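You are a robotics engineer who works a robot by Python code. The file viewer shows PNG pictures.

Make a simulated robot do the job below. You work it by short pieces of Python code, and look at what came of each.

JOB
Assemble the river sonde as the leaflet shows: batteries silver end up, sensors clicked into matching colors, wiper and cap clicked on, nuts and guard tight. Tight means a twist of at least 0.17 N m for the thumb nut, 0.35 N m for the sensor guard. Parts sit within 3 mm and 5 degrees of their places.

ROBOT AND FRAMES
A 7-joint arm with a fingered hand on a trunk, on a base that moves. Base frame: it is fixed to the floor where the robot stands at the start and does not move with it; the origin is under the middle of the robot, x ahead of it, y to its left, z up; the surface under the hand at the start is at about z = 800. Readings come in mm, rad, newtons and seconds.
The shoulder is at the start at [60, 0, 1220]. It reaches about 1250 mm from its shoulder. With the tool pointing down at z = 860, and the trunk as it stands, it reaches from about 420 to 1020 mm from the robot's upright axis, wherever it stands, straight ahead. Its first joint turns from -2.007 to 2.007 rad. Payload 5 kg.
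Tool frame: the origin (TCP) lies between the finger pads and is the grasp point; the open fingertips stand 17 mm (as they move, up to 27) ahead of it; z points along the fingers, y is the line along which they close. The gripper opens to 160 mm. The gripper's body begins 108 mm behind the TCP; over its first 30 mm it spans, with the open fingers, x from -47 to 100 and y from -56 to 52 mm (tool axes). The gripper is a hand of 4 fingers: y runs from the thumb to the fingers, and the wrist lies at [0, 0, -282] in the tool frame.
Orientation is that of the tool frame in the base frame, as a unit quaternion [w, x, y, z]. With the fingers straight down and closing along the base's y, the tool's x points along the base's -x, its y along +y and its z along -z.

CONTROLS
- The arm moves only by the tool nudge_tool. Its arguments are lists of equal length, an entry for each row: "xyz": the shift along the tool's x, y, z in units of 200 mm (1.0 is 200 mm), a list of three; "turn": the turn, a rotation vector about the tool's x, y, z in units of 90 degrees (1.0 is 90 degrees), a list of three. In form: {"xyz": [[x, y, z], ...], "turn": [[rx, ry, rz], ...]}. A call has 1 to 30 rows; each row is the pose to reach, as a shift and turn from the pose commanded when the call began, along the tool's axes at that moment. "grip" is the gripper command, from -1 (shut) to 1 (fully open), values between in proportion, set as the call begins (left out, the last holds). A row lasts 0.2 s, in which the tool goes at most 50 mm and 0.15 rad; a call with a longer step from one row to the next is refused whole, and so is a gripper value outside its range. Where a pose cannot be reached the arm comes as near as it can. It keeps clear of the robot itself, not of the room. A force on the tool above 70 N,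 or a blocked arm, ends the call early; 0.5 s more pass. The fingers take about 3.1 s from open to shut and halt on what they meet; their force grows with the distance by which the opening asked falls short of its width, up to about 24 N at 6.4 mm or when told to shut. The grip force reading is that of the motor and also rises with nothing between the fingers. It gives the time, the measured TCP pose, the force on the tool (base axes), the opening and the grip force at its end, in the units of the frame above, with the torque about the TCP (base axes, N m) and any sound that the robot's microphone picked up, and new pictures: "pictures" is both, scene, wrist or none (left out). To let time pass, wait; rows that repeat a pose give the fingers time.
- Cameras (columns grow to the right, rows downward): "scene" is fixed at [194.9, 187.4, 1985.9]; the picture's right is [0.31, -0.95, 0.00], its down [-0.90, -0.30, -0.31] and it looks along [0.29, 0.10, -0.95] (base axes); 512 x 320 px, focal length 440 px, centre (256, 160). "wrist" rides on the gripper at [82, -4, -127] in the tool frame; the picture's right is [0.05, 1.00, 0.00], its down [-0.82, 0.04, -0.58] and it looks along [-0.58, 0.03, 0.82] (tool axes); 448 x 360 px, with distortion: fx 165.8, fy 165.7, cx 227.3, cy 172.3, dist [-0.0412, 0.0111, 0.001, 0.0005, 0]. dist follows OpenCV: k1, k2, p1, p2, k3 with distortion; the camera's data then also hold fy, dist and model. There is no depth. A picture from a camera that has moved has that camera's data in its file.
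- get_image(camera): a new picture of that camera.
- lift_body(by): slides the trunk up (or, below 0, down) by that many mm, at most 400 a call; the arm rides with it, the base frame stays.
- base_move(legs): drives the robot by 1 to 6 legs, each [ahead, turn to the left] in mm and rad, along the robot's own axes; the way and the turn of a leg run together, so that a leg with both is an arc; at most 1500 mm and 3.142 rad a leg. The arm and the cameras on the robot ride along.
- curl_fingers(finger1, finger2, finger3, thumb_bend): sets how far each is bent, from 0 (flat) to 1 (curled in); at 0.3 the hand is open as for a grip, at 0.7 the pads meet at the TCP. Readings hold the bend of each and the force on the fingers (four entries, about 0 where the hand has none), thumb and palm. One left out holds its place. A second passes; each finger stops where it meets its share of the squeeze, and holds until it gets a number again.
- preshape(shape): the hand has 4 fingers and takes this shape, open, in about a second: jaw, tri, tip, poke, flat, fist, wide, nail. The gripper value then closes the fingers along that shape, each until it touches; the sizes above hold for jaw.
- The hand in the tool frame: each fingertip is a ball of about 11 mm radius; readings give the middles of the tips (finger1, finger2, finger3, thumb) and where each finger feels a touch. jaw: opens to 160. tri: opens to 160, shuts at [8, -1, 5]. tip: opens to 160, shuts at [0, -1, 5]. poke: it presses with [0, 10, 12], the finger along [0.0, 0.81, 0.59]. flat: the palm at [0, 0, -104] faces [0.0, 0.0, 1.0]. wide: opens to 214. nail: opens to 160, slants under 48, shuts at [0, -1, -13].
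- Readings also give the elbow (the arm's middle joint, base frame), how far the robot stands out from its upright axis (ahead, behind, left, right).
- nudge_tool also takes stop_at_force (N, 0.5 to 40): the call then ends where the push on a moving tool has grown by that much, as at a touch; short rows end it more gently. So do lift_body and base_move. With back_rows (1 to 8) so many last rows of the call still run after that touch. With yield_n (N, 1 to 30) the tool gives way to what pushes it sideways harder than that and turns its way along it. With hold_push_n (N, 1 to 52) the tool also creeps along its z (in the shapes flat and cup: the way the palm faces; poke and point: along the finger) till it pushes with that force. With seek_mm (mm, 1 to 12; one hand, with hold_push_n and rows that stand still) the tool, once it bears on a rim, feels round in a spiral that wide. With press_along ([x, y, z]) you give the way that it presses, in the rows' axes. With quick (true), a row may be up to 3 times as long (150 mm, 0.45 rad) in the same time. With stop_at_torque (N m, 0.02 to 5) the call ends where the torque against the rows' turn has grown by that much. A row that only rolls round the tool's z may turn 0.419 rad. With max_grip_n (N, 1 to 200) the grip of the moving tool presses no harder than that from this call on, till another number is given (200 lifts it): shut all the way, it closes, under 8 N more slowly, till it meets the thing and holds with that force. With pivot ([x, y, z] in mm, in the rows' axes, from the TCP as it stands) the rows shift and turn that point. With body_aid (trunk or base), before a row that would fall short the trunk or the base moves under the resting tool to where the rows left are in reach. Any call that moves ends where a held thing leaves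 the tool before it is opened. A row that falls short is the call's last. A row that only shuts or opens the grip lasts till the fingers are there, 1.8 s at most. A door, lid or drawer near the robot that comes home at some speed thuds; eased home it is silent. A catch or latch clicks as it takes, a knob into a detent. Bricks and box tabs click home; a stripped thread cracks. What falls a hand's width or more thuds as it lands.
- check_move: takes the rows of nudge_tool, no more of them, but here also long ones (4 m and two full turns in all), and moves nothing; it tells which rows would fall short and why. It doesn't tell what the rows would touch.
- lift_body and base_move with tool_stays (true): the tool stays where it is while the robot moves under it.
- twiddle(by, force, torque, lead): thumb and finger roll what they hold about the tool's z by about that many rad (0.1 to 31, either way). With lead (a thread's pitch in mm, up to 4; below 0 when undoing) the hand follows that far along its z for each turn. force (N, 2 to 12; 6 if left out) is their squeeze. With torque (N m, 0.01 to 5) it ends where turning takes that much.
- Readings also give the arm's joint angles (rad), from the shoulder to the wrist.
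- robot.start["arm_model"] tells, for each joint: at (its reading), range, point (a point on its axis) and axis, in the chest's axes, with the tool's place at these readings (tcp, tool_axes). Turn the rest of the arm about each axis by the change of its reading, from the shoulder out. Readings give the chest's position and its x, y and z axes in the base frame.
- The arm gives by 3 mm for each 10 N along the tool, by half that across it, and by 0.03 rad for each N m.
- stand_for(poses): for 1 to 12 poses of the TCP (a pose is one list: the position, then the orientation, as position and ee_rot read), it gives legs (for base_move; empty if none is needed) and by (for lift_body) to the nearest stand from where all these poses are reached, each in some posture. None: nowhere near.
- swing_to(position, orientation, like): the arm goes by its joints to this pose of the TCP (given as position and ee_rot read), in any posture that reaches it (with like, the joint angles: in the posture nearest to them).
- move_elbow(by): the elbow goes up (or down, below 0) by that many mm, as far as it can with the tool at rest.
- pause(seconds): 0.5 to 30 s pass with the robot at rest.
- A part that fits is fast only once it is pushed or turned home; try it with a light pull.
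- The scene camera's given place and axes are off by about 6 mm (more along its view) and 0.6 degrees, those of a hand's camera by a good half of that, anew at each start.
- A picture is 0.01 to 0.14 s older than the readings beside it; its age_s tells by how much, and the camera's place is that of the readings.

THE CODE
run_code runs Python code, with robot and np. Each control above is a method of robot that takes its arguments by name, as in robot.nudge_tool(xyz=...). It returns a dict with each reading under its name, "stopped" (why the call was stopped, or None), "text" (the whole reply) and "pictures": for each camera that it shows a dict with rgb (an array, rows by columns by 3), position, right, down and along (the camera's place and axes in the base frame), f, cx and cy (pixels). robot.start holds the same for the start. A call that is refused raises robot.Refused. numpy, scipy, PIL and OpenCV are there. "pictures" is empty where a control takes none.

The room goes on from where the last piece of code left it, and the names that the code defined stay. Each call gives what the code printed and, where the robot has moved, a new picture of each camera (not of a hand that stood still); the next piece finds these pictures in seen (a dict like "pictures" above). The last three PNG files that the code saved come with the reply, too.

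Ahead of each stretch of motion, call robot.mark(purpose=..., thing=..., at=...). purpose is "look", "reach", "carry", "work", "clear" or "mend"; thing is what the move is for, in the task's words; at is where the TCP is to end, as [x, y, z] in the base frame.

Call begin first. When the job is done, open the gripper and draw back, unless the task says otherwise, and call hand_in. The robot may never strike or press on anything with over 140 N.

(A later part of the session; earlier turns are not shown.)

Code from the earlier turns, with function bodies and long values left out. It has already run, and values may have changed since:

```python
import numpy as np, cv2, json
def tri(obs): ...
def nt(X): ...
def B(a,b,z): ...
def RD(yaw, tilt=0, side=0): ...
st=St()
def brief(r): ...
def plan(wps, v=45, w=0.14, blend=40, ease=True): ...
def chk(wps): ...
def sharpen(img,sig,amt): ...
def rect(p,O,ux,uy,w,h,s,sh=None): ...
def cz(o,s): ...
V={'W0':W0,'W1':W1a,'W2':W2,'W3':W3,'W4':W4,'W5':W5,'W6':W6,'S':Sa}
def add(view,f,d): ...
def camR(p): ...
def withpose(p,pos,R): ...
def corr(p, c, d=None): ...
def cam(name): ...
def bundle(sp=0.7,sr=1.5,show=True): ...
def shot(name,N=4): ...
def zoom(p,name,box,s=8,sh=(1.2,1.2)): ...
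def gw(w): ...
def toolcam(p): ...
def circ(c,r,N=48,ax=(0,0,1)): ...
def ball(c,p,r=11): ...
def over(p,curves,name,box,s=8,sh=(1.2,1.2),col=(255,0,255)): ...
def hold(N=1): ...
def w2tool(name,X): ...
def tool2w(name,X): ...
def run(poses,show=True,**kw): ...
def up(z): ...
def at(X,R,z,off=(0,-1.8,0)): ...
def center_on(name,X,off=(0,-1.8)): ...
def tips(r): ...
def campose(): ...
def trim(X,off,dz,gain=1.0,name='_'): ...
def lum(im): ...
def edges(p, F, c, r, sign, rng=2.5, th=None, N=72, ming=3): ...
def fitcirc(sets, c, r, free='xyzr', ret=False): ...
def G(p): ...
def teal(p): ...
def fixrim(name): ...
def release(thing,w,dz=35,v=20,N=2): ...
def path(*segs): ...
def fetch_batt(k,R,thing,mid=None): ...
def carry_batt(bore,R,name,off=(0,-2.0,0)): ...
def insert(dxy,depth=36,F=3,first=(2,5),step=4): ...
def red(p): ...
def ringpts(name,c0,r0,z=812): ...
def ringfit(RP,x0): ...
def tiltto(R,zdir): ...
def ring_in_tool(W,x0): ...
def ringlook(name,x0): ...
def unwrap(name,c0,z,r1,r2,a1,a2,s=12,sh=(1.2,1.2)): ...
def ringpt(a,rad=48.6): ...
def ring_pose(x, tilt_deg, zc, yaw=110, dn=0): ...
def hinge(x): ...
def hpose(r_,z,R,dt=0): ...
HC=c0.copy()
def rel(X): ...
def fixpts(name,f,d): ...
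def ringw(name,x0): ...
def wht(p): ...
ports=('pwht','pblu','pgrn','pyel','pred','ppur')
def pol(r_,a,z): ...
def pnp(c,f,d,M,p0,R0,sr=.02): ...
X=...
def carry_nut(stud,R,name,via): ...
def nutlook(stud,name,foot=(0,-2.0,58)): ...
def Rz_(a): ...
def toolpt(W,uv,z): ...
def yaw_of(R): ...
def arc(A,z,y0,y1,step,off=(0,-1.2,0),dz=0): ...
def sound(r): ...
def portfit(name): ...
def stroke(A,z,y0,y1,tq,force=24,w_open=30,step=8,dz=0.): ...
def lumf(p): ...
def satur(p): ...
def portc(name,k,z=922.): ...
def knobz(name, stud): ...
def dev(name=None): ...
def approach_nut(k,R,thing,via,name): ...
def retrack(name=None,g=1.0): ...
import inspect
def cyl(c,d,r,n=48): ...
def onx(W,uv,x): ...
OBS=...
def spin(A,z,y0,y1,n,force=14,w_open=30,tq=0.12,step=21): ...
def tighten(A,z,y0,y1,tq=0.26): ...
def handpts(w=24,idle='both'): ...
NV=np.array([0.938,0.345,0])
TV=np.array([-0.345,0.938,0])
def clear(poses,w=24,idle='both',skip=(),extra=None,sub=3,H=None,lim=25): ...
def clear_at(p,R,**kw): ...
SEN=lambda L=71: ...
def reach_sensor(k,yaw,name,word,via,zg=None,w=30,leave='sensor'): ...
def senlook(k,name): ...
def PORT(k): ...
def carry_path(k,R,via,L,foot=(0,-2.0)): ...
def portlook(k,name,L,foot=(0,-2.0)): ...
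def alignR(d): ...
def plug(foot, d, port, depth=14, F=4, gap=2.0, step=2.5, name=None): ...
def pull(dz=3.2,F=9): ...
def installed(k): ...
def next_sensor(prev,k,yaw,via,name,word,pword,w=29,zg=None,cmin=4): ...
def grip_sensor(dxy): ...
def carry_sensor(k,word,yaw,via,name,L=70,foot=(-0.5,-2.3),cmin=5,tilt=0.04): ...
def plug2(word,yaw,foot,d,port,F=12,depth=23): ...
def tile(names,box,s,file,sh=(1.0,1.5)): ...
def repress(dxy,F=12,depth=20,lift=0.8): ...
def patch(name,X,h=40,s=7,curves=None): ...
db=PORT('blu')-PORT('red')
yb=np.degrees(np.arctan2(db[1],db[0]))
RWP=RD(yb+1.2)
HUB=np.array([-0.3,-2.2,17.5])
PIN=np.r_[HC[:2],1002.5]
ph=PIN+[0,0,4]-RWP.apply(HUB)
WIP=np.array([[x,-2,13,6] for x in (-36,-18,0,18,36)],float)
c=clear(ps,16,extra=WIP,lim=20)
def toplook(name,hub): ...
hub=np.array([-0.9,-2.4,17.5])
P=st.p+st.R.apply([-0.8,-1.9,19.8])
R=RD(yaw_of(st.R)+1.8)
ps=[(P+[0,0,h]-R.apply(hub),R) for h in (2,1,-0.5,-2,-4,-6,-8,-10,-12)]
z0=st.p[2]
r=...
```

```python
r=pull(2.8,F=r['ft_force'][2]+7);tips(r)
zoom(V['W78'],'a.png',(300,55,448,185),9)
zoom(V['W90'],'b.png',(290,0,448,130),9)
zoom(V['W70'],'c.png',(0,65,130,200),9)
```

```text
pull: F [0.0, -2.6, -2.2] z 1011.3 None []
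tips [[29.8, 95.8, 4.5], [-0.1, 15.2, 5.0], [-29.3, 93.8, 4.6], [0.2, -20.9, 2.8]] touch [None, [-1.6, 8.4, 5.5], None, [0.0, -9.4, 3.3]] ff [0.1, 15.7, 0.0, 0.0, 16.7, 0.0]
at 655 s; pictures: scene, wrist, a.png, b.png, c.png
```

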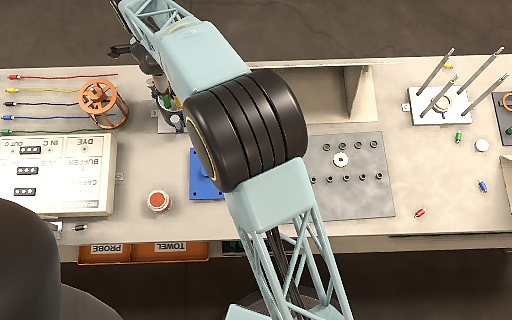

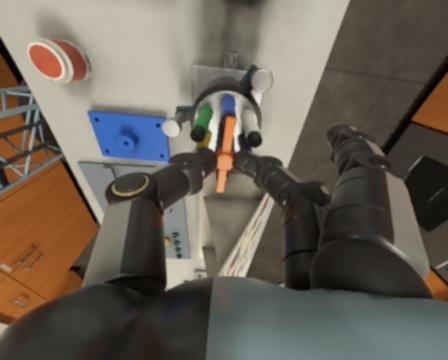

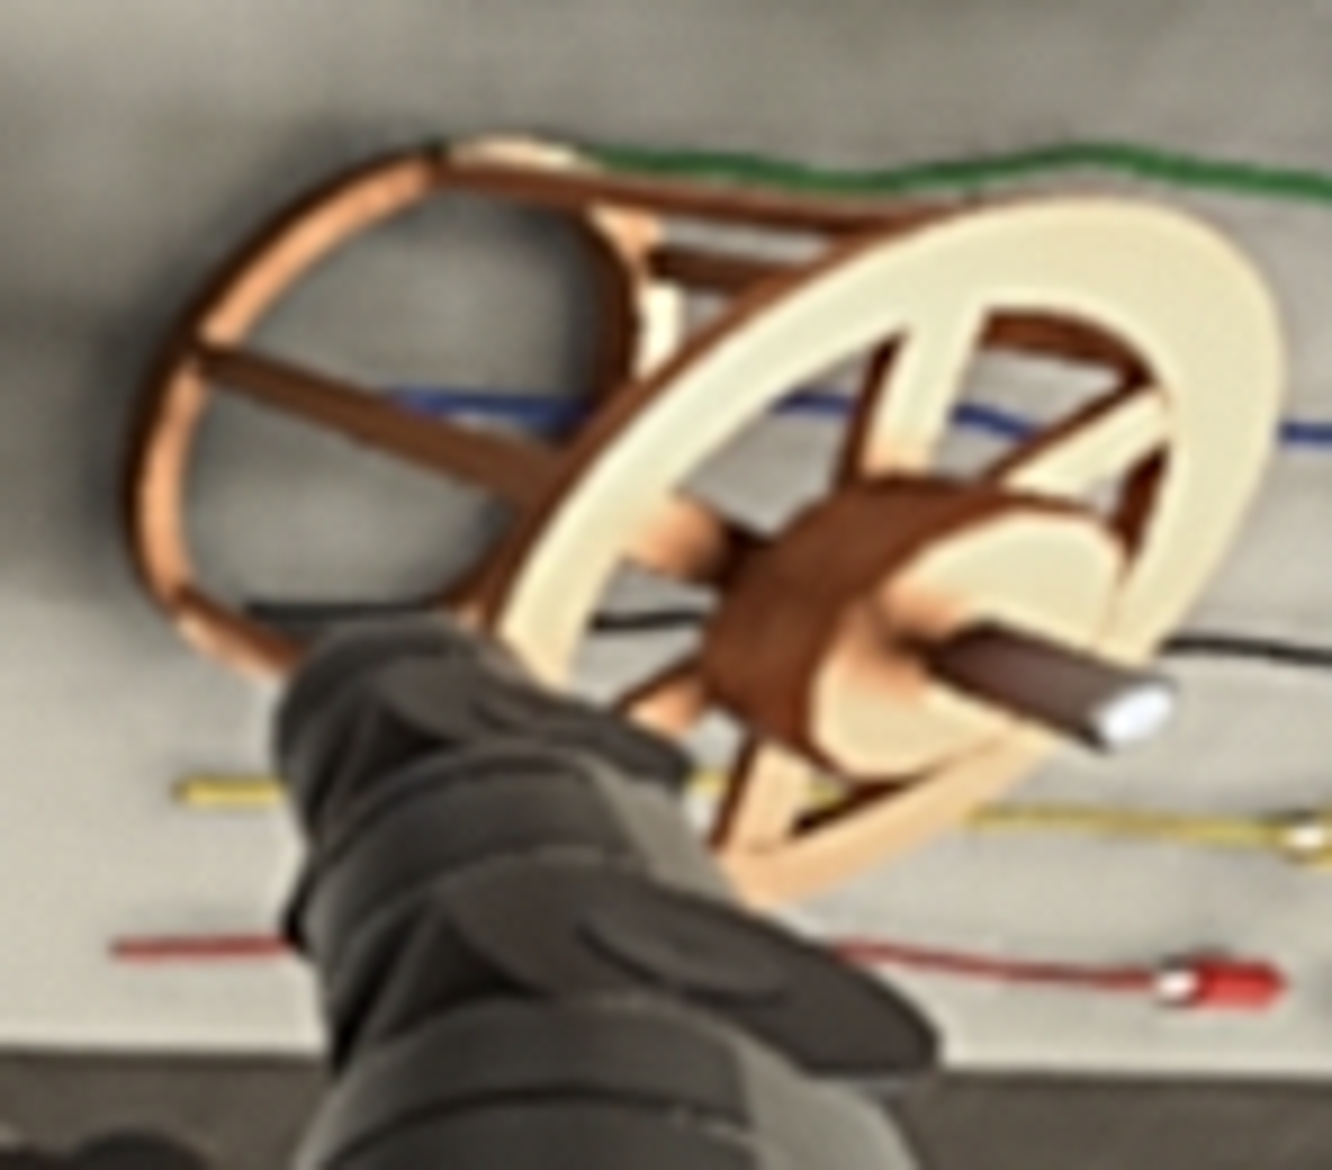

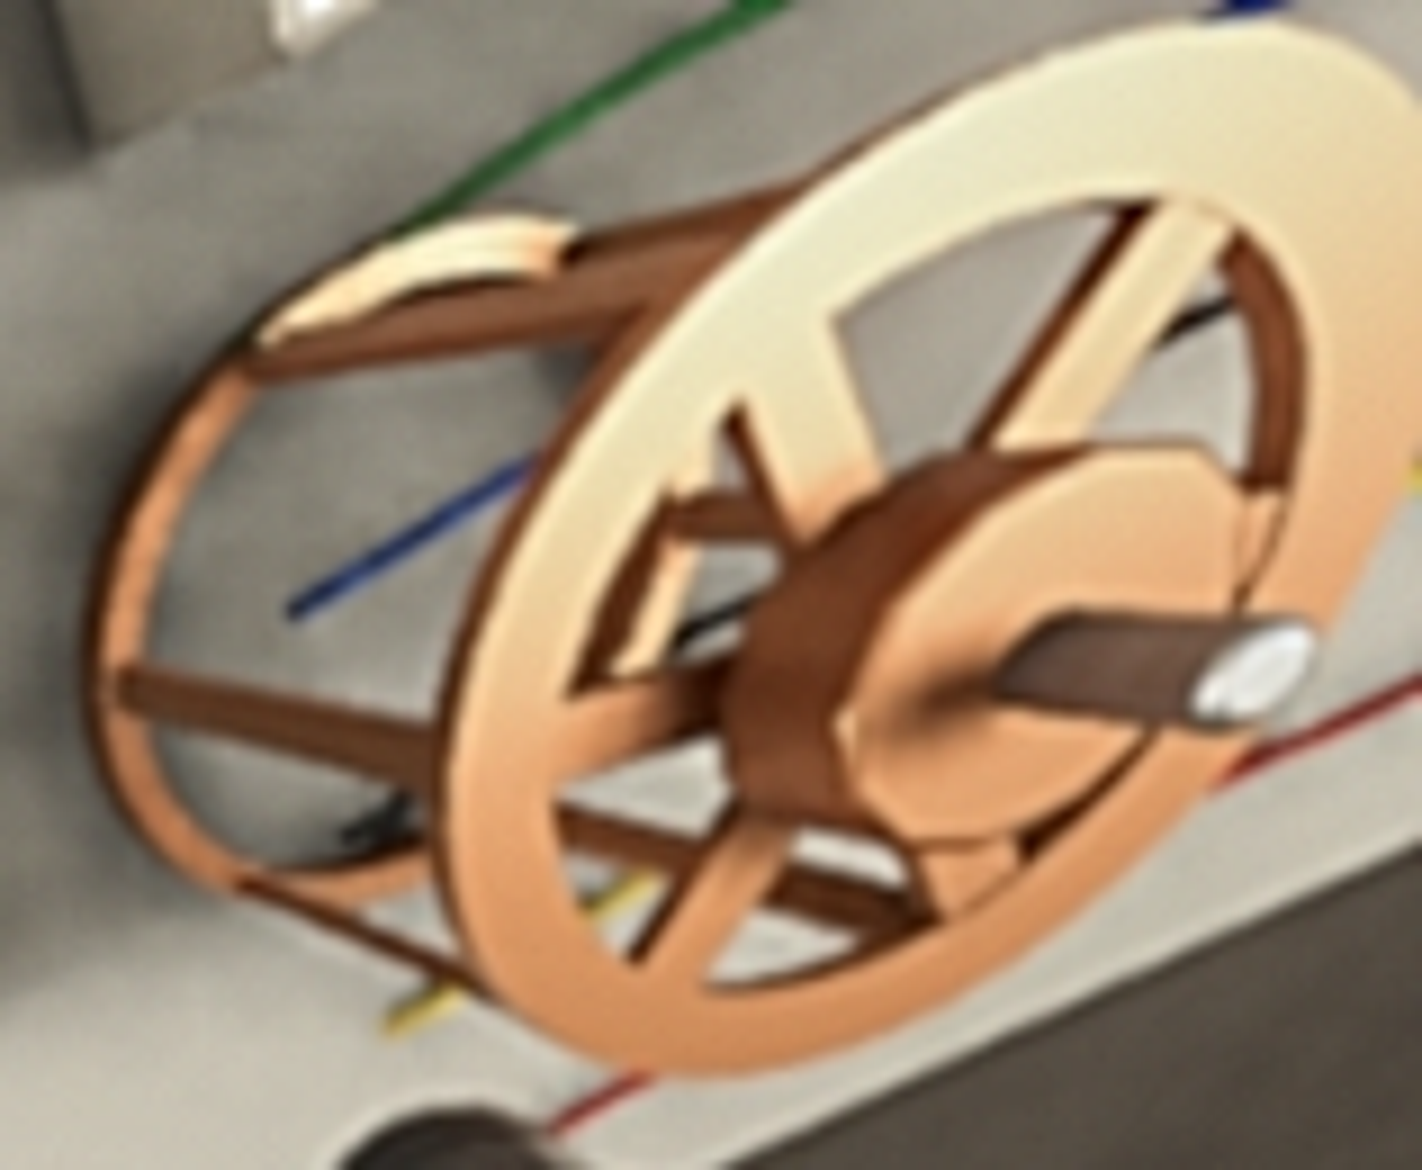

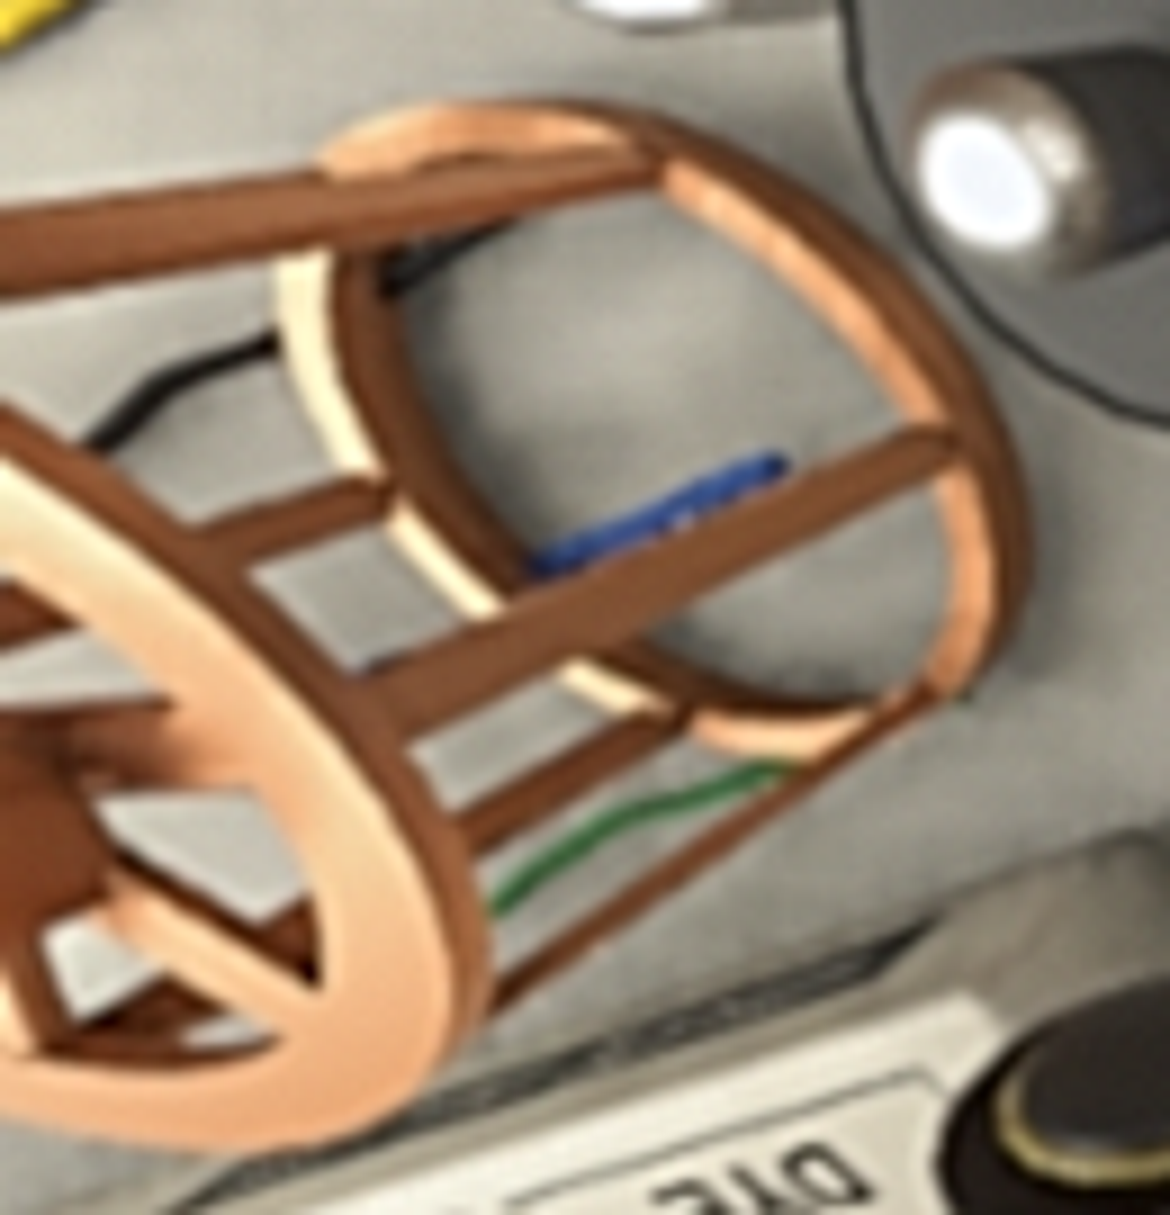

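```python
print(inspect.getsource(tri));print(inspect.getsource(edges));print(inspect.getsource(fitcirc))
def zp(uv,box,s): return np.array(uv)/s+np.array(box[:2])-0.5
a=zp((1133,712),(300,55),9);b=zp((1255,672),(290,0),9)
X=tri([(cam('W78'),a),(cam('W90'),b)]) if True else None
print(X)
```

```text
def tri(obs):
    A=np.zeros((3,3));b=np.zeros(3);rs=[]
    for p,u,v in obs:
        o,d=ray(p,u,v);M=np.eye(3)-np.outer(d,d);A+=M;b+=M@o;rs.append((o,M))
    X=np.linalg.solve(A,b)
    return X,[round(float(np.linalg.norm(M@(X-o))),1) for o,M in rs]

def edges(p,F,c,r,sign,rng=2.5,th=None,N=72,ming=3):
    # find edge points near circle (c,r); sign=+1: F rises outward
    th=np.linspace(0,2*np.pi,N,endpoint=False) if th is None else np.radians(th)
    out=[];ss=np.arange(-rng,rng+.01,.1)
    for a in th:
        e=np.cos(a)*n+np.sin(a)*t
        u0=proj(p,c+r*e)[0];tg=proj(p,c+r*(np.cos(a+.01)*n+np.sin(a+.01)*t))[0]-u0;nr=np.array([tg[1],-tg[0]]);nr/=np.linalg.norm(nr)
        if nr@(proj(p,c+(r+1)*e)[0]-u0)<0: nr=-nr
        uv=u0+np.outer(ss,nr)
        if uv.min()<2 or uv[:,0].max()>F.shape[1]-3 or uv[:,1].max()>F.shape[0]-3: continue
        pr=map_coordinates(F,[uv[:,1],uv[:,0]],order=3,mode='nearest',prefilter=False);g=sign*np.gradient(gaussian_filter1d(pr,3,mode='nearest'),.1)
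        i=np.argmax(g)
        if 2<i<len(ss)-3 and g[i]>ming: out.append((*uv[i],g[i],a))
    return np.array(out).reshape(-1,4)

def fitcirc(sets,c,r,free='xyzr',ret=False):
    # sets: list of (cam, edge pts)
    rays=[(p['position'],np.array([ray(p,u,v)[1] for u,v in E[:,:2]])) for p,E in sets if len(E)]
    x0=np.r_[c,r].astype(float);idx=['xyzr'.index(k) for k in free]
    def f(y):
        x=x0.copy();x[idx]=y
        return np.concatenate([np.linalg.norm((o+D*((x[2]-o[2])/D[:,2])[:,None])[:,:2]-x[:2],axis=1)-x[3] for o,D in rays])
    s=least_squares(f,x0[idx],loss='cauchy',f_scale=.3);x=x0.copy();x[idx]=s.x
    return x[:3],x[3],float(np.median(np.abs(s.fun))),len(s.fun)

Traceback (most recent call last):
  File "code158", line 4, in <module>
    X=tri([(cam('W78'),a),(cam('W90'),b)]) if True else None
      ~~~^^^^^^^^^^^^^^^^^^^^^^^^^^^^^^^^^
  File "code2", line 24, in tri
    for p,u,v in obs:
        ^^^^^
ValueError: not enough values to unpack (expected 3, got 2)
at 655 s; pictures: none, as the robot has not moved
```

```python
X,e=tri([(cam('W78'),*a),(cam('W90'),*b)]);print(nt(X),e)
a2=zp((965,650),(300,55),9);b2=zp((1045,655),(290,0),9)
X2,e=tri([(cam('W78'),*a2),(cam('W90'),*b2)]);print(nt(X2),e)
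def orange(k):
    im=V[k]['rgb'].astype(float);return (im[...,0]-im[...,2])/(im.sum(2)+30)*300
G=B(786,515,0)
def gmodel(G,zb=802,zr=810,zt=925,zk=945,zs=965,R=52,Rk=18):
    return [circ(np.r_[G[:2],zb],R),circ(np.r_[G[:2],zr],R),circ(np.r_[G[:2],zr],R-6),circ(np.r_[G[:2],zt],R),circ(np.r_[G[:2],zt],38),circ(np.r_[G[:2],zt],Rk),circ(np.r_[G[:2],zk],Rk),circ(np.r_[G[:2],zs],4)]
G=np.r_[X[:2],0]
over(cam('W90'),gmodel(G,zk=X2[2],zs=X[2],zt=X2[2]-20),'b.png',(290,0,448,130),9)
over(cam('W70'),gmodel(G,zk=X2[2],zs=X[2],zt=X2[2]-20),'c.png',(0,65,130,200),9)
over(cam('W67'),gmodel(G,zk=X2[2],zs=X[2],zt=X2[2]-20),'a.png',(0,0,180,150),7)
```

```text
[782.2 512.5 962.4] [0.5, 0.5]
[782.6 513.3 940.1] [0.3, 0.3]
at 655 s; pictures: b.png, c.png, a.png
```

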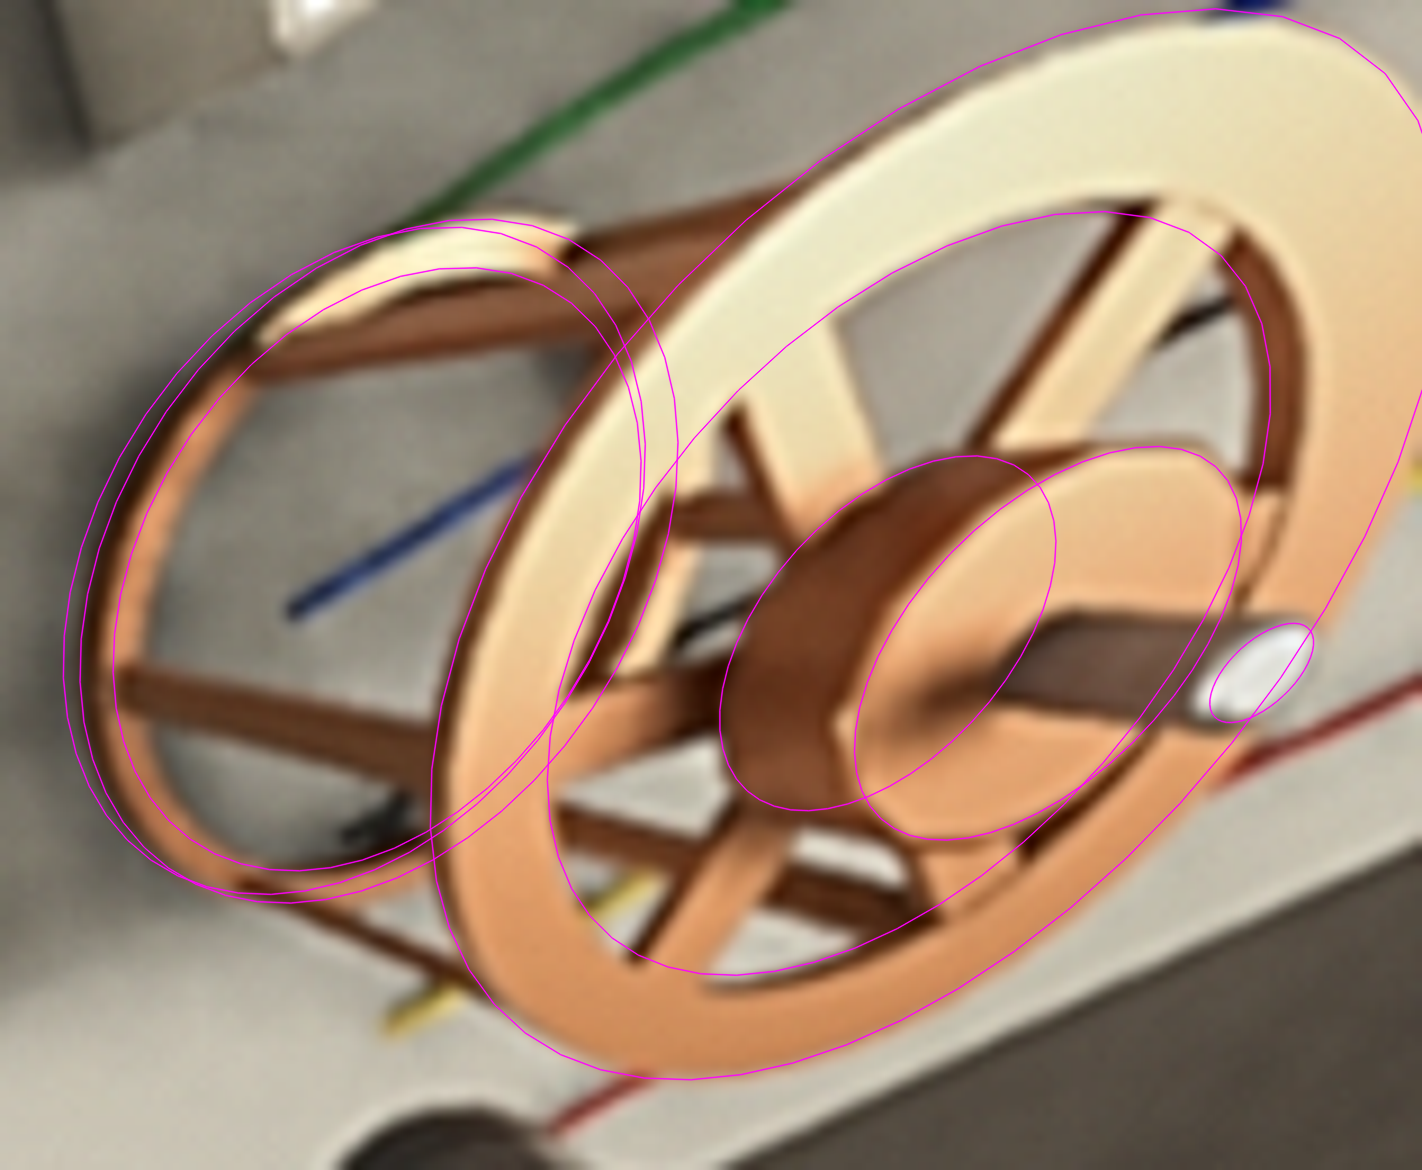

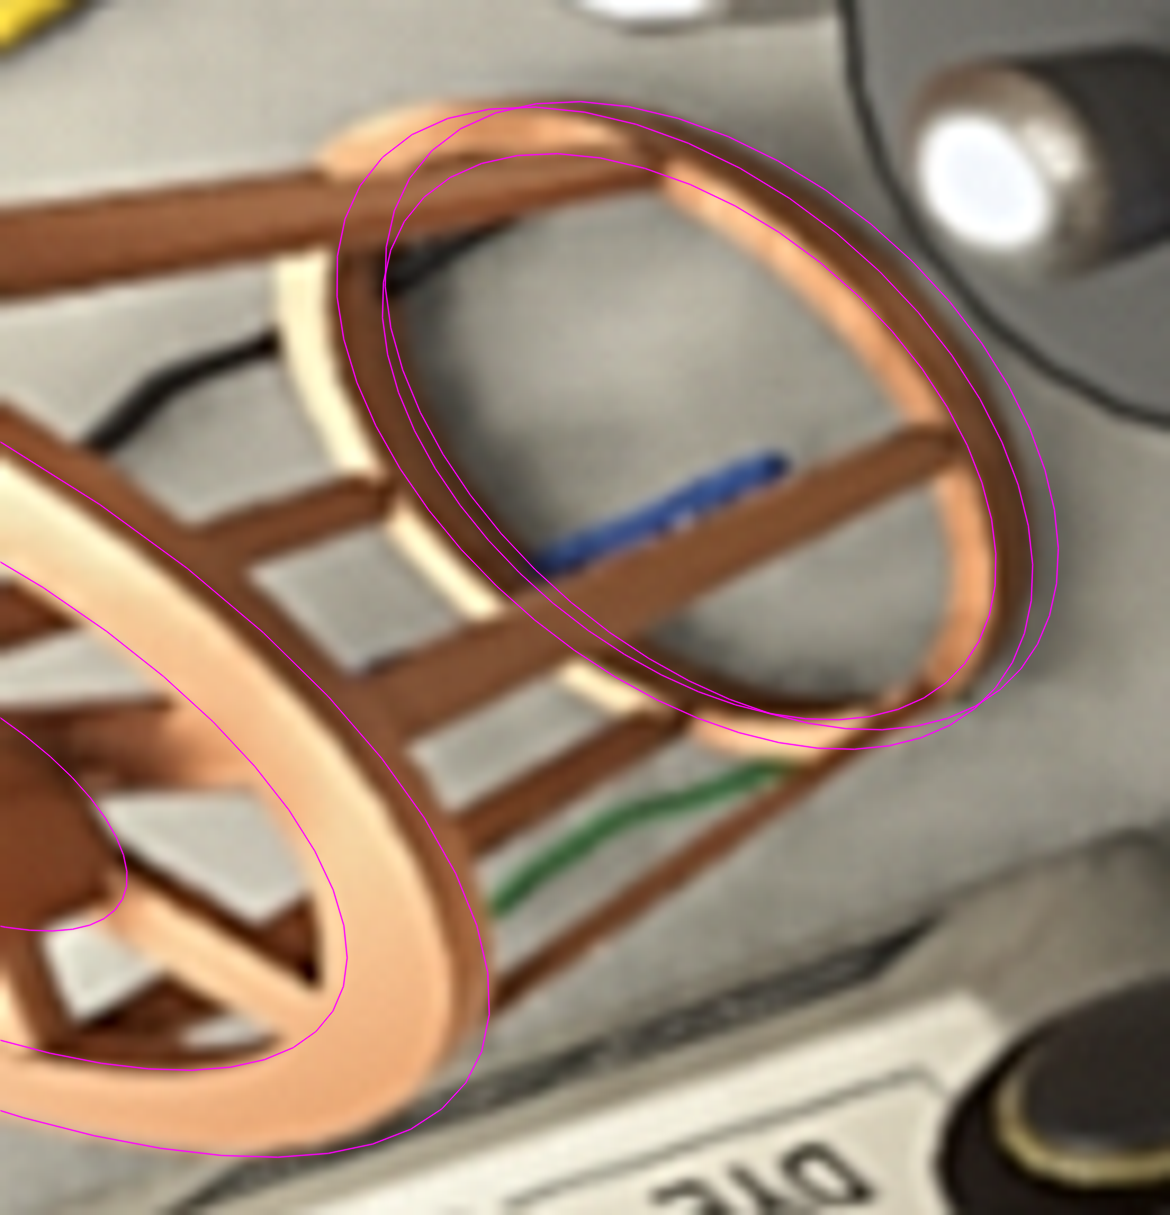

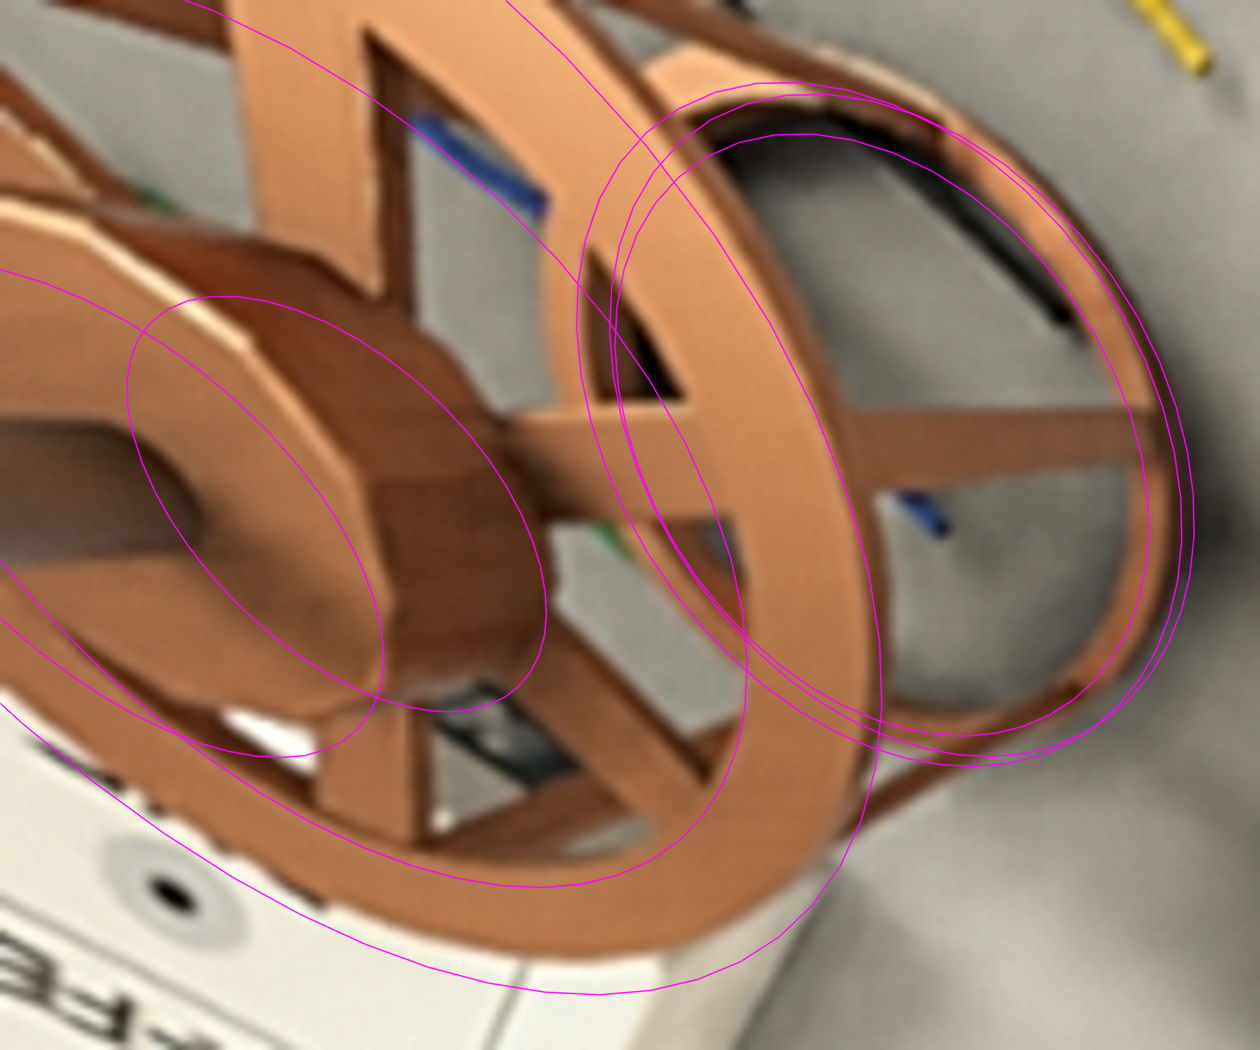

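```python
OBS['wiper']=(HC[:2],42,1008)
G=B(784.5,514,0)
robot.mark(purpose='clear',thing='wiper',at=up(1055).tolist())
r=run(hold(1)+plan([(up(1055),RD(125))],v=16,ease=False),grip=gw(30),pictures='wrist')
W=shot('W97',5);dev('W97')
arm=lambda s_:np.array([np.r_[HC[:2],1003.5]+s_*40*TV+k*4*NV for k in (-1,1)])
over(cam('W97'),[circ(PORT(q[1:])+[0,0,66.5],6.8) for q in ports]+[circ(np.r_[HC[:2],1007.3],9),np.vstack([arm(1),arm(-1)[::-1],arm(1)[:1]])],'a.png',(180,80,270,175),12)
```

```text
t 656.7 pos [627.3, 564.4, 1053.7] yaw 125.3 z [0.003, 0.001, -1.0] F [-0.1, 0.7, 0.0] T [0.02, -0.01, 0.0] w 29.4 g 0.1 stop None
dev [-0.2  1.8 -1.6]
at 657 s; pictures: scene, wrist, a.png
```

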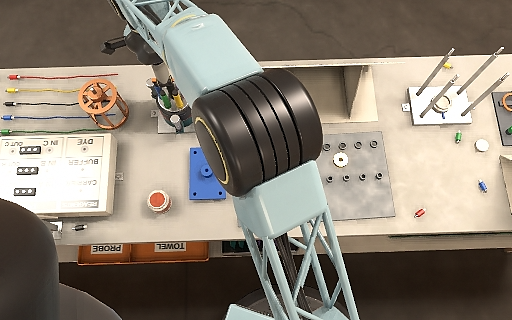

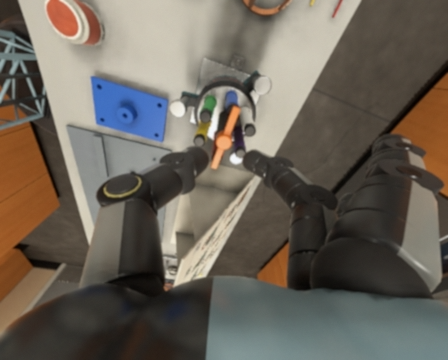

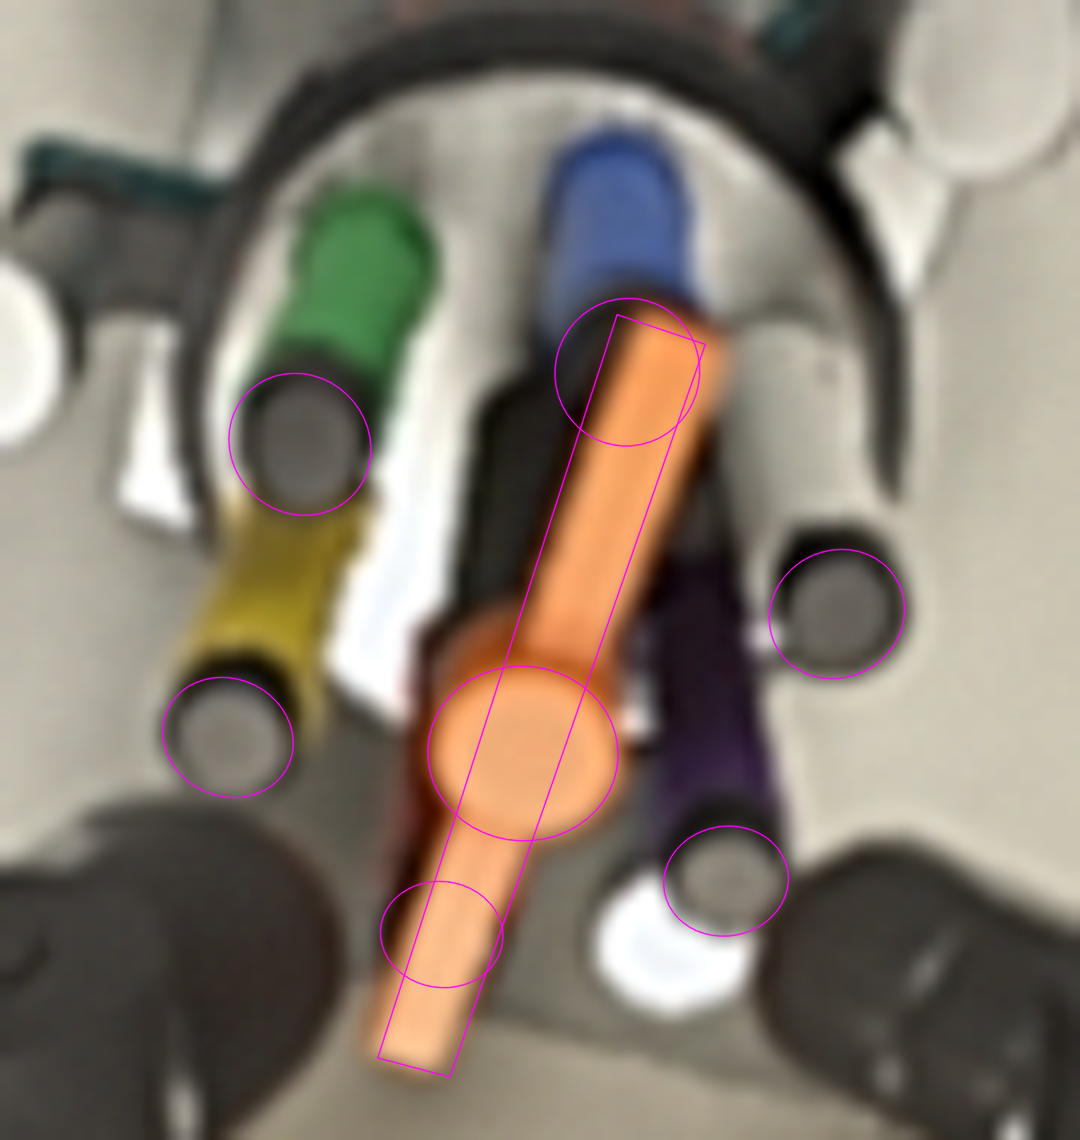

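```python
RG=RD(215);ph=at(G,RG,950,(0,-1.0,0))
robot.mark(purpose='reach',thing='sensor guard',at=np.r_[ph[:2],918].tolist())
r=robot.preshape(shape='jaw');st.r=r;brief(r)
ps=path(([(np.r_[ph[:2],1050],RD(195)),(ph+[0,0,12],RG)],dict(v=38,blend=40)),([(ph,RG)],dict(v=5,ease=False)))
print(len(ps))
r=run(ps,grip=gw(132),pictures='wrist');tips(r)
W=shot('W98',5);dev('W98')
over(cam('W98'),gmodel(G,zk=941,zs=962.4,zt=921,zr=814),'a.png',(130,60,330,230),7)
```

```text
t 657.6 pos [627.1, 564.2, 1053.5] yaw 125.2 z [0.002, -0.001, -1.0] F [0.1, 0.0, -0.1] T [-0.02, 0.01, 0.02] w 159.9 g 0.1 stop None
16
t 661.2 pos [557.0, 754.7, 950.3] yaw -145.2 z [-0.004, -0.001, -1.0] F [-0.4, 0.9, -0.9] T [0.01, 0.03, -0.02] w 131.6 g 0.1 stop None
tips [[29.9, 77.2, 6.8], [-0.5, 76.7, 6.6], [-29.8, 75.9, 6.5], [0.4, -77.8, 3.9]] touch None ff [0.0, 0.1, 0.0, 0.0, 0.0, 0.0]
dev [-2.4  0.2 -0.4]
at 661 s; pictures: scene, wrist, a.png
```

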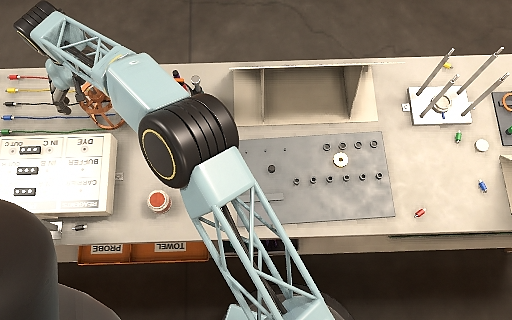

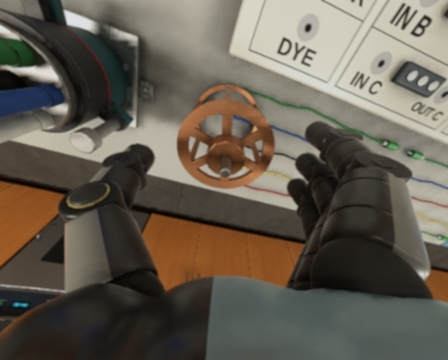

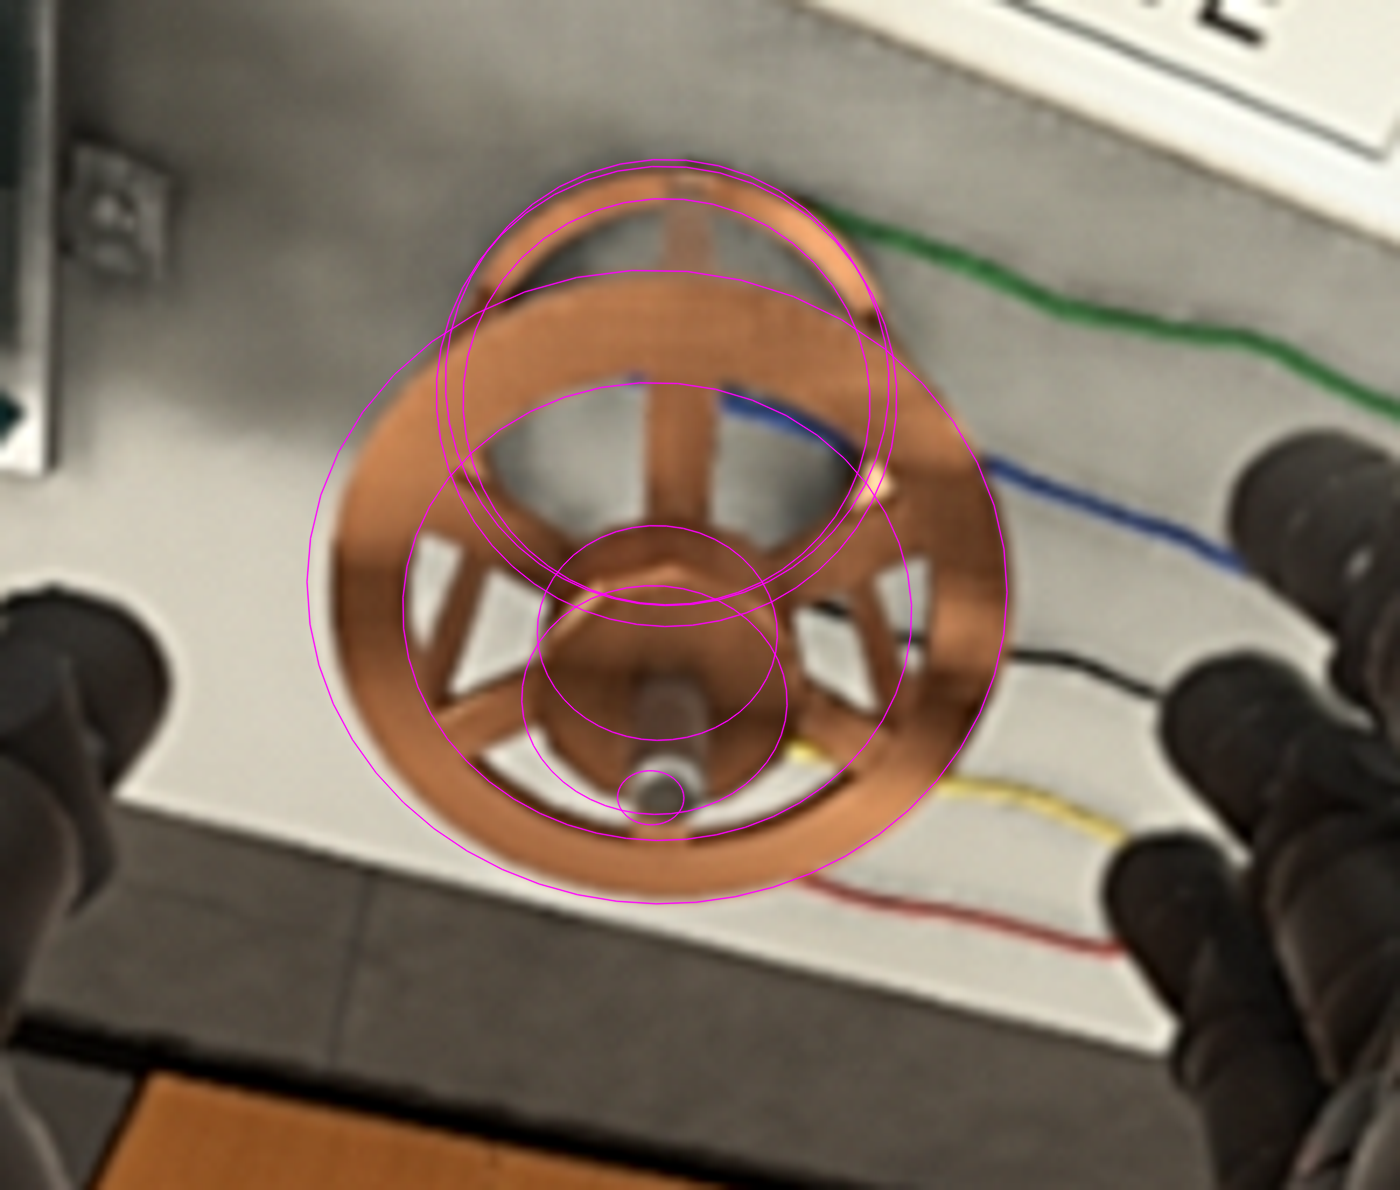

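```python
def fitring(views,c,r,sign,free='xyzr',F=orange,rngs=(5,3,2),th=None,ming=3):
    for rg in rngs:
        sets=[(cam(k),edges(cam(k),F(k),c,r,sign,rng=rg,th=th,ming=ming)) for k in views]
        c,r,e,N=fitcirc(sets,c,r,free)
    print(nt(c).round(1),round(r,1),round(e,2),N);return c,r
c0=np.r_[G[:2],921]+st.R.apply([0,1.8,0])
print('outer');c1,r1=fitring(['W98'],c0,50.3,-1,'xyr')
c2,r2=fitring(['W98','W90','W88','W78','W85','W66','W64'],c1,r1,-1)
for k in ['W98','W90','W88','W78','W85','W66','W64']: print(k,end=' ');fitring([k],c2,r2,-1,'xyz')
u=zp((662,797),(130,60),7);X,e=tri([(cam('W78'),*a),(cam('W90'),*b),(cam('W98'),*u)]);print('stud',nt(X),e)
print('bottom ring');th=np.arange(195-65,195+66,3)
cb,rb=fitring(['W98'],np.r_[c2[:2],812],50.5,-1,'xy',th=th)
cb2,rb2=fitring(['W98'],np.r_[c2[:2],812],45,+1,'xy',th=np.r_[np.arange(145,188,3),np.arange(204,240,3)])
over(cam('W98'),[circ(c2,r2),circ(cb,rb),circ(cb2,rb2),circ(np.r_[c2[:2],c2[2]+20],18),circ(np.r_[c2[:2],X[2]],4)],'a.png',(165,75,285,195),11)
```

```text
outer
[782.7 515.4 921. ] 50.6 0.28 72
[784.3 518.2 915.5] 54.2 0.61 294
W98 [788.2 517.  910. ] 54.2 0.33 72
W90 [783.2 516.5 916.8] 54.2 0.22 42
W88 [785.5 517.6 917. ] 54.2 0.54 60
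W78 [784.1 508.7 924.2] 54.2 0.81 38
W85 [781.9 517.1 920.2] 54.2 0.12 22
W66 [786.5 518.3 917.3] 54.2 0.25 41
W64 [784.5 518.2 915.7] 54.2 0.21 27
stud [783.3 514.6 960.9] [0.5, 0.9, 0.7]
bottom ring
[781.  515.4 812. ] 50.5 0.47 44
[784.8 516.1 812. ] 45.0 0.39 27
at 661 s; pictures: a.png
```

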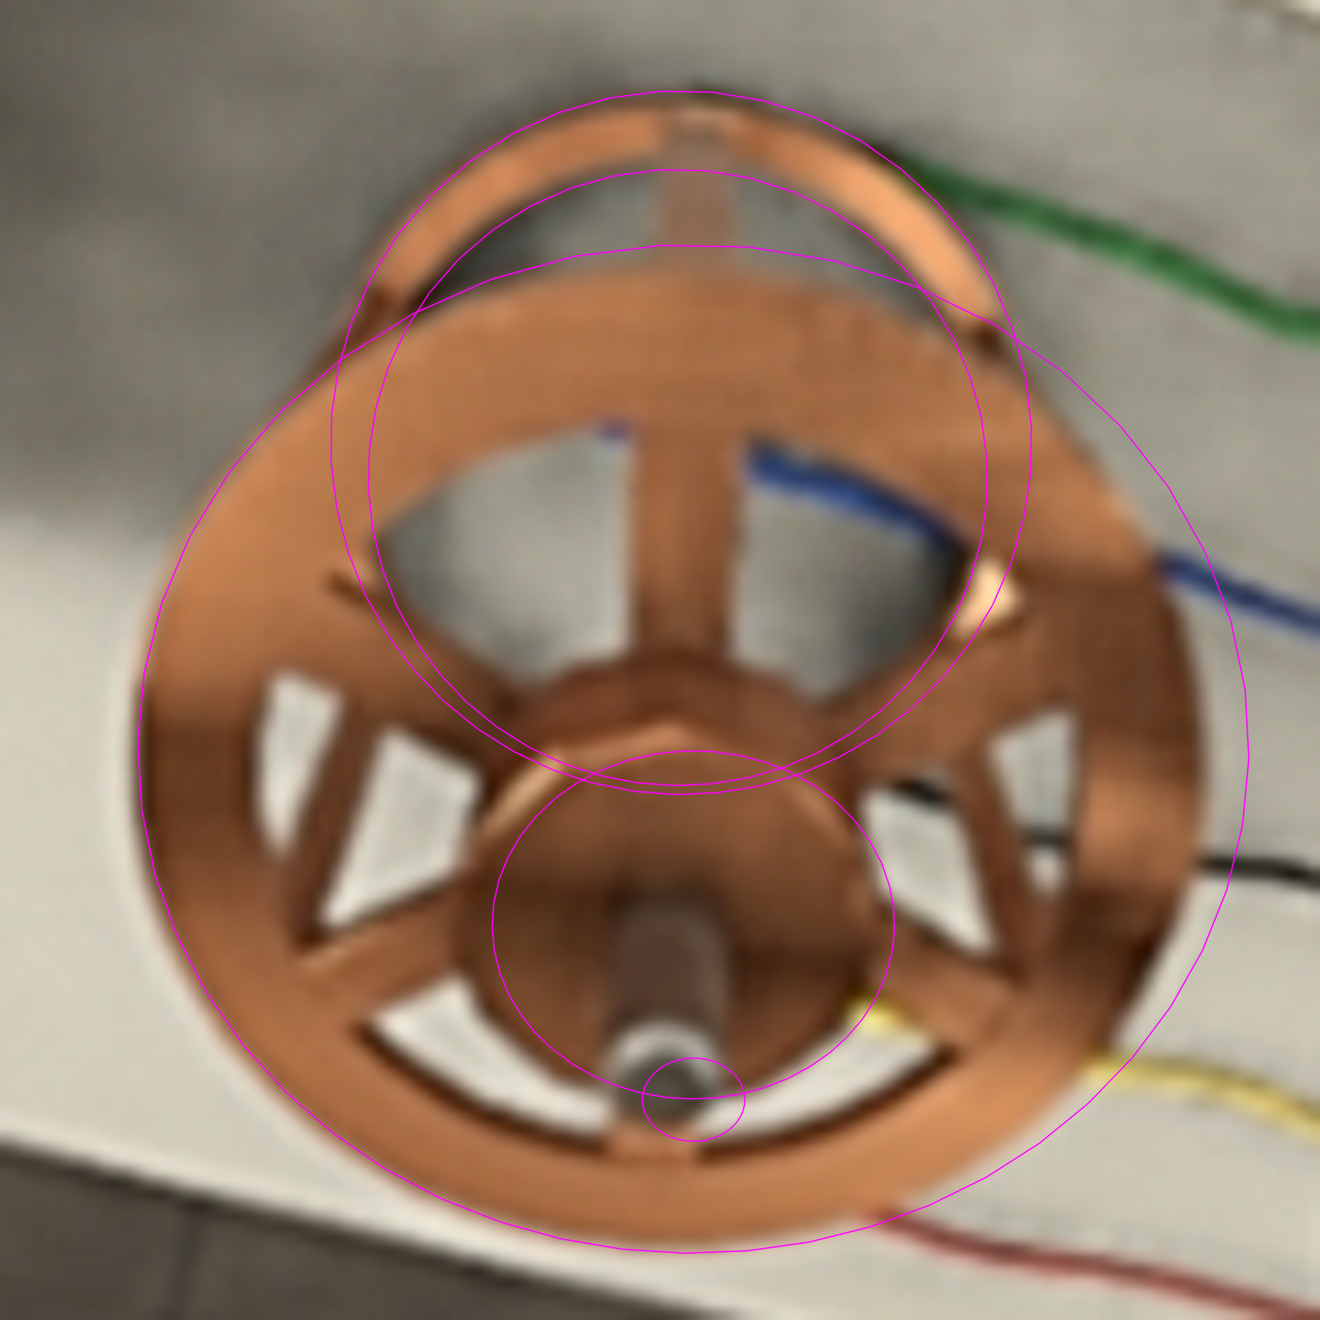

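```python
g=w2tool('W98',(c1+np.r_[X[:2],921])/2);print(g)
pg=st.p+st.R.apply([g[0],g[1]+0.8,g[2]]);print(pg,nt(pg))
r=run(path(([(pg+[0,0,5],None)],dict(v=10,ease=False)),([(pg,None)],dict(v=5,ease=False))),grip=gw(116),show=False)
r=run(hold(1),grip=-1,max_grip_n=20);tips(r)
if r['finger forces'][4]<12: r=run(hold(1),grip=-1);tips(r)
W=shot('W99',5);dev('W99');zoom(W,'a.png',(130,60,330,230),7)
```

```text
[-2.8 -0.9 28.2]
[560.3 755.1 921.8] [786.1 515.  921.8]
t 664.0 pos [558.6, 756.9, 921.5] yaw -145.2 z [-0.002, -0.001, -1.0] F [-0.8, 0.4, -0.3] T [-0.04, 0.02, -0.01] w 93.9 g 0.0 stop None
tips [[29.9, 52.3, 5.8], [-0.7, 61.2, 6.2], [-30.5, 52.3, 6.1], [-0.5, -64.4, 4.1]] touch [[24.6, 43.6, 5.9], None, [-26.7, 44.0, 6.3], [-1.3, -53.3, 4.0]] ff [0.4, 0.0, 1.0, 0.1, 0.4, 0.0]
t 664.7 pos [558.9, 756.2, 921.3] yaw -145.2 z [-0.004, -0.001, -1.0] F [-0.2, -2.3, 0.4] T [0.05, 0.05, -0.01] w 90.4 g 19.7 stop None
tips [[29.7, 50.7, 6.1], [0.1, 59.9, 6.1], [-30.5, 52.3, 6.1], [0.5, -61.6, 3.7]] touch [[24.5, 44.2, 5.9], [-0.8, 51.6, 6.4], [-26.7, 45.1, 6.4], [-1.1, -52.9, 3.5]] ff [6.2, 6.3, 6.7, 0.0, 19.4, 0.1]
dev [-1.4  0.4  0.1]
at 665 s; pictures: scene, wrist, a.png
```

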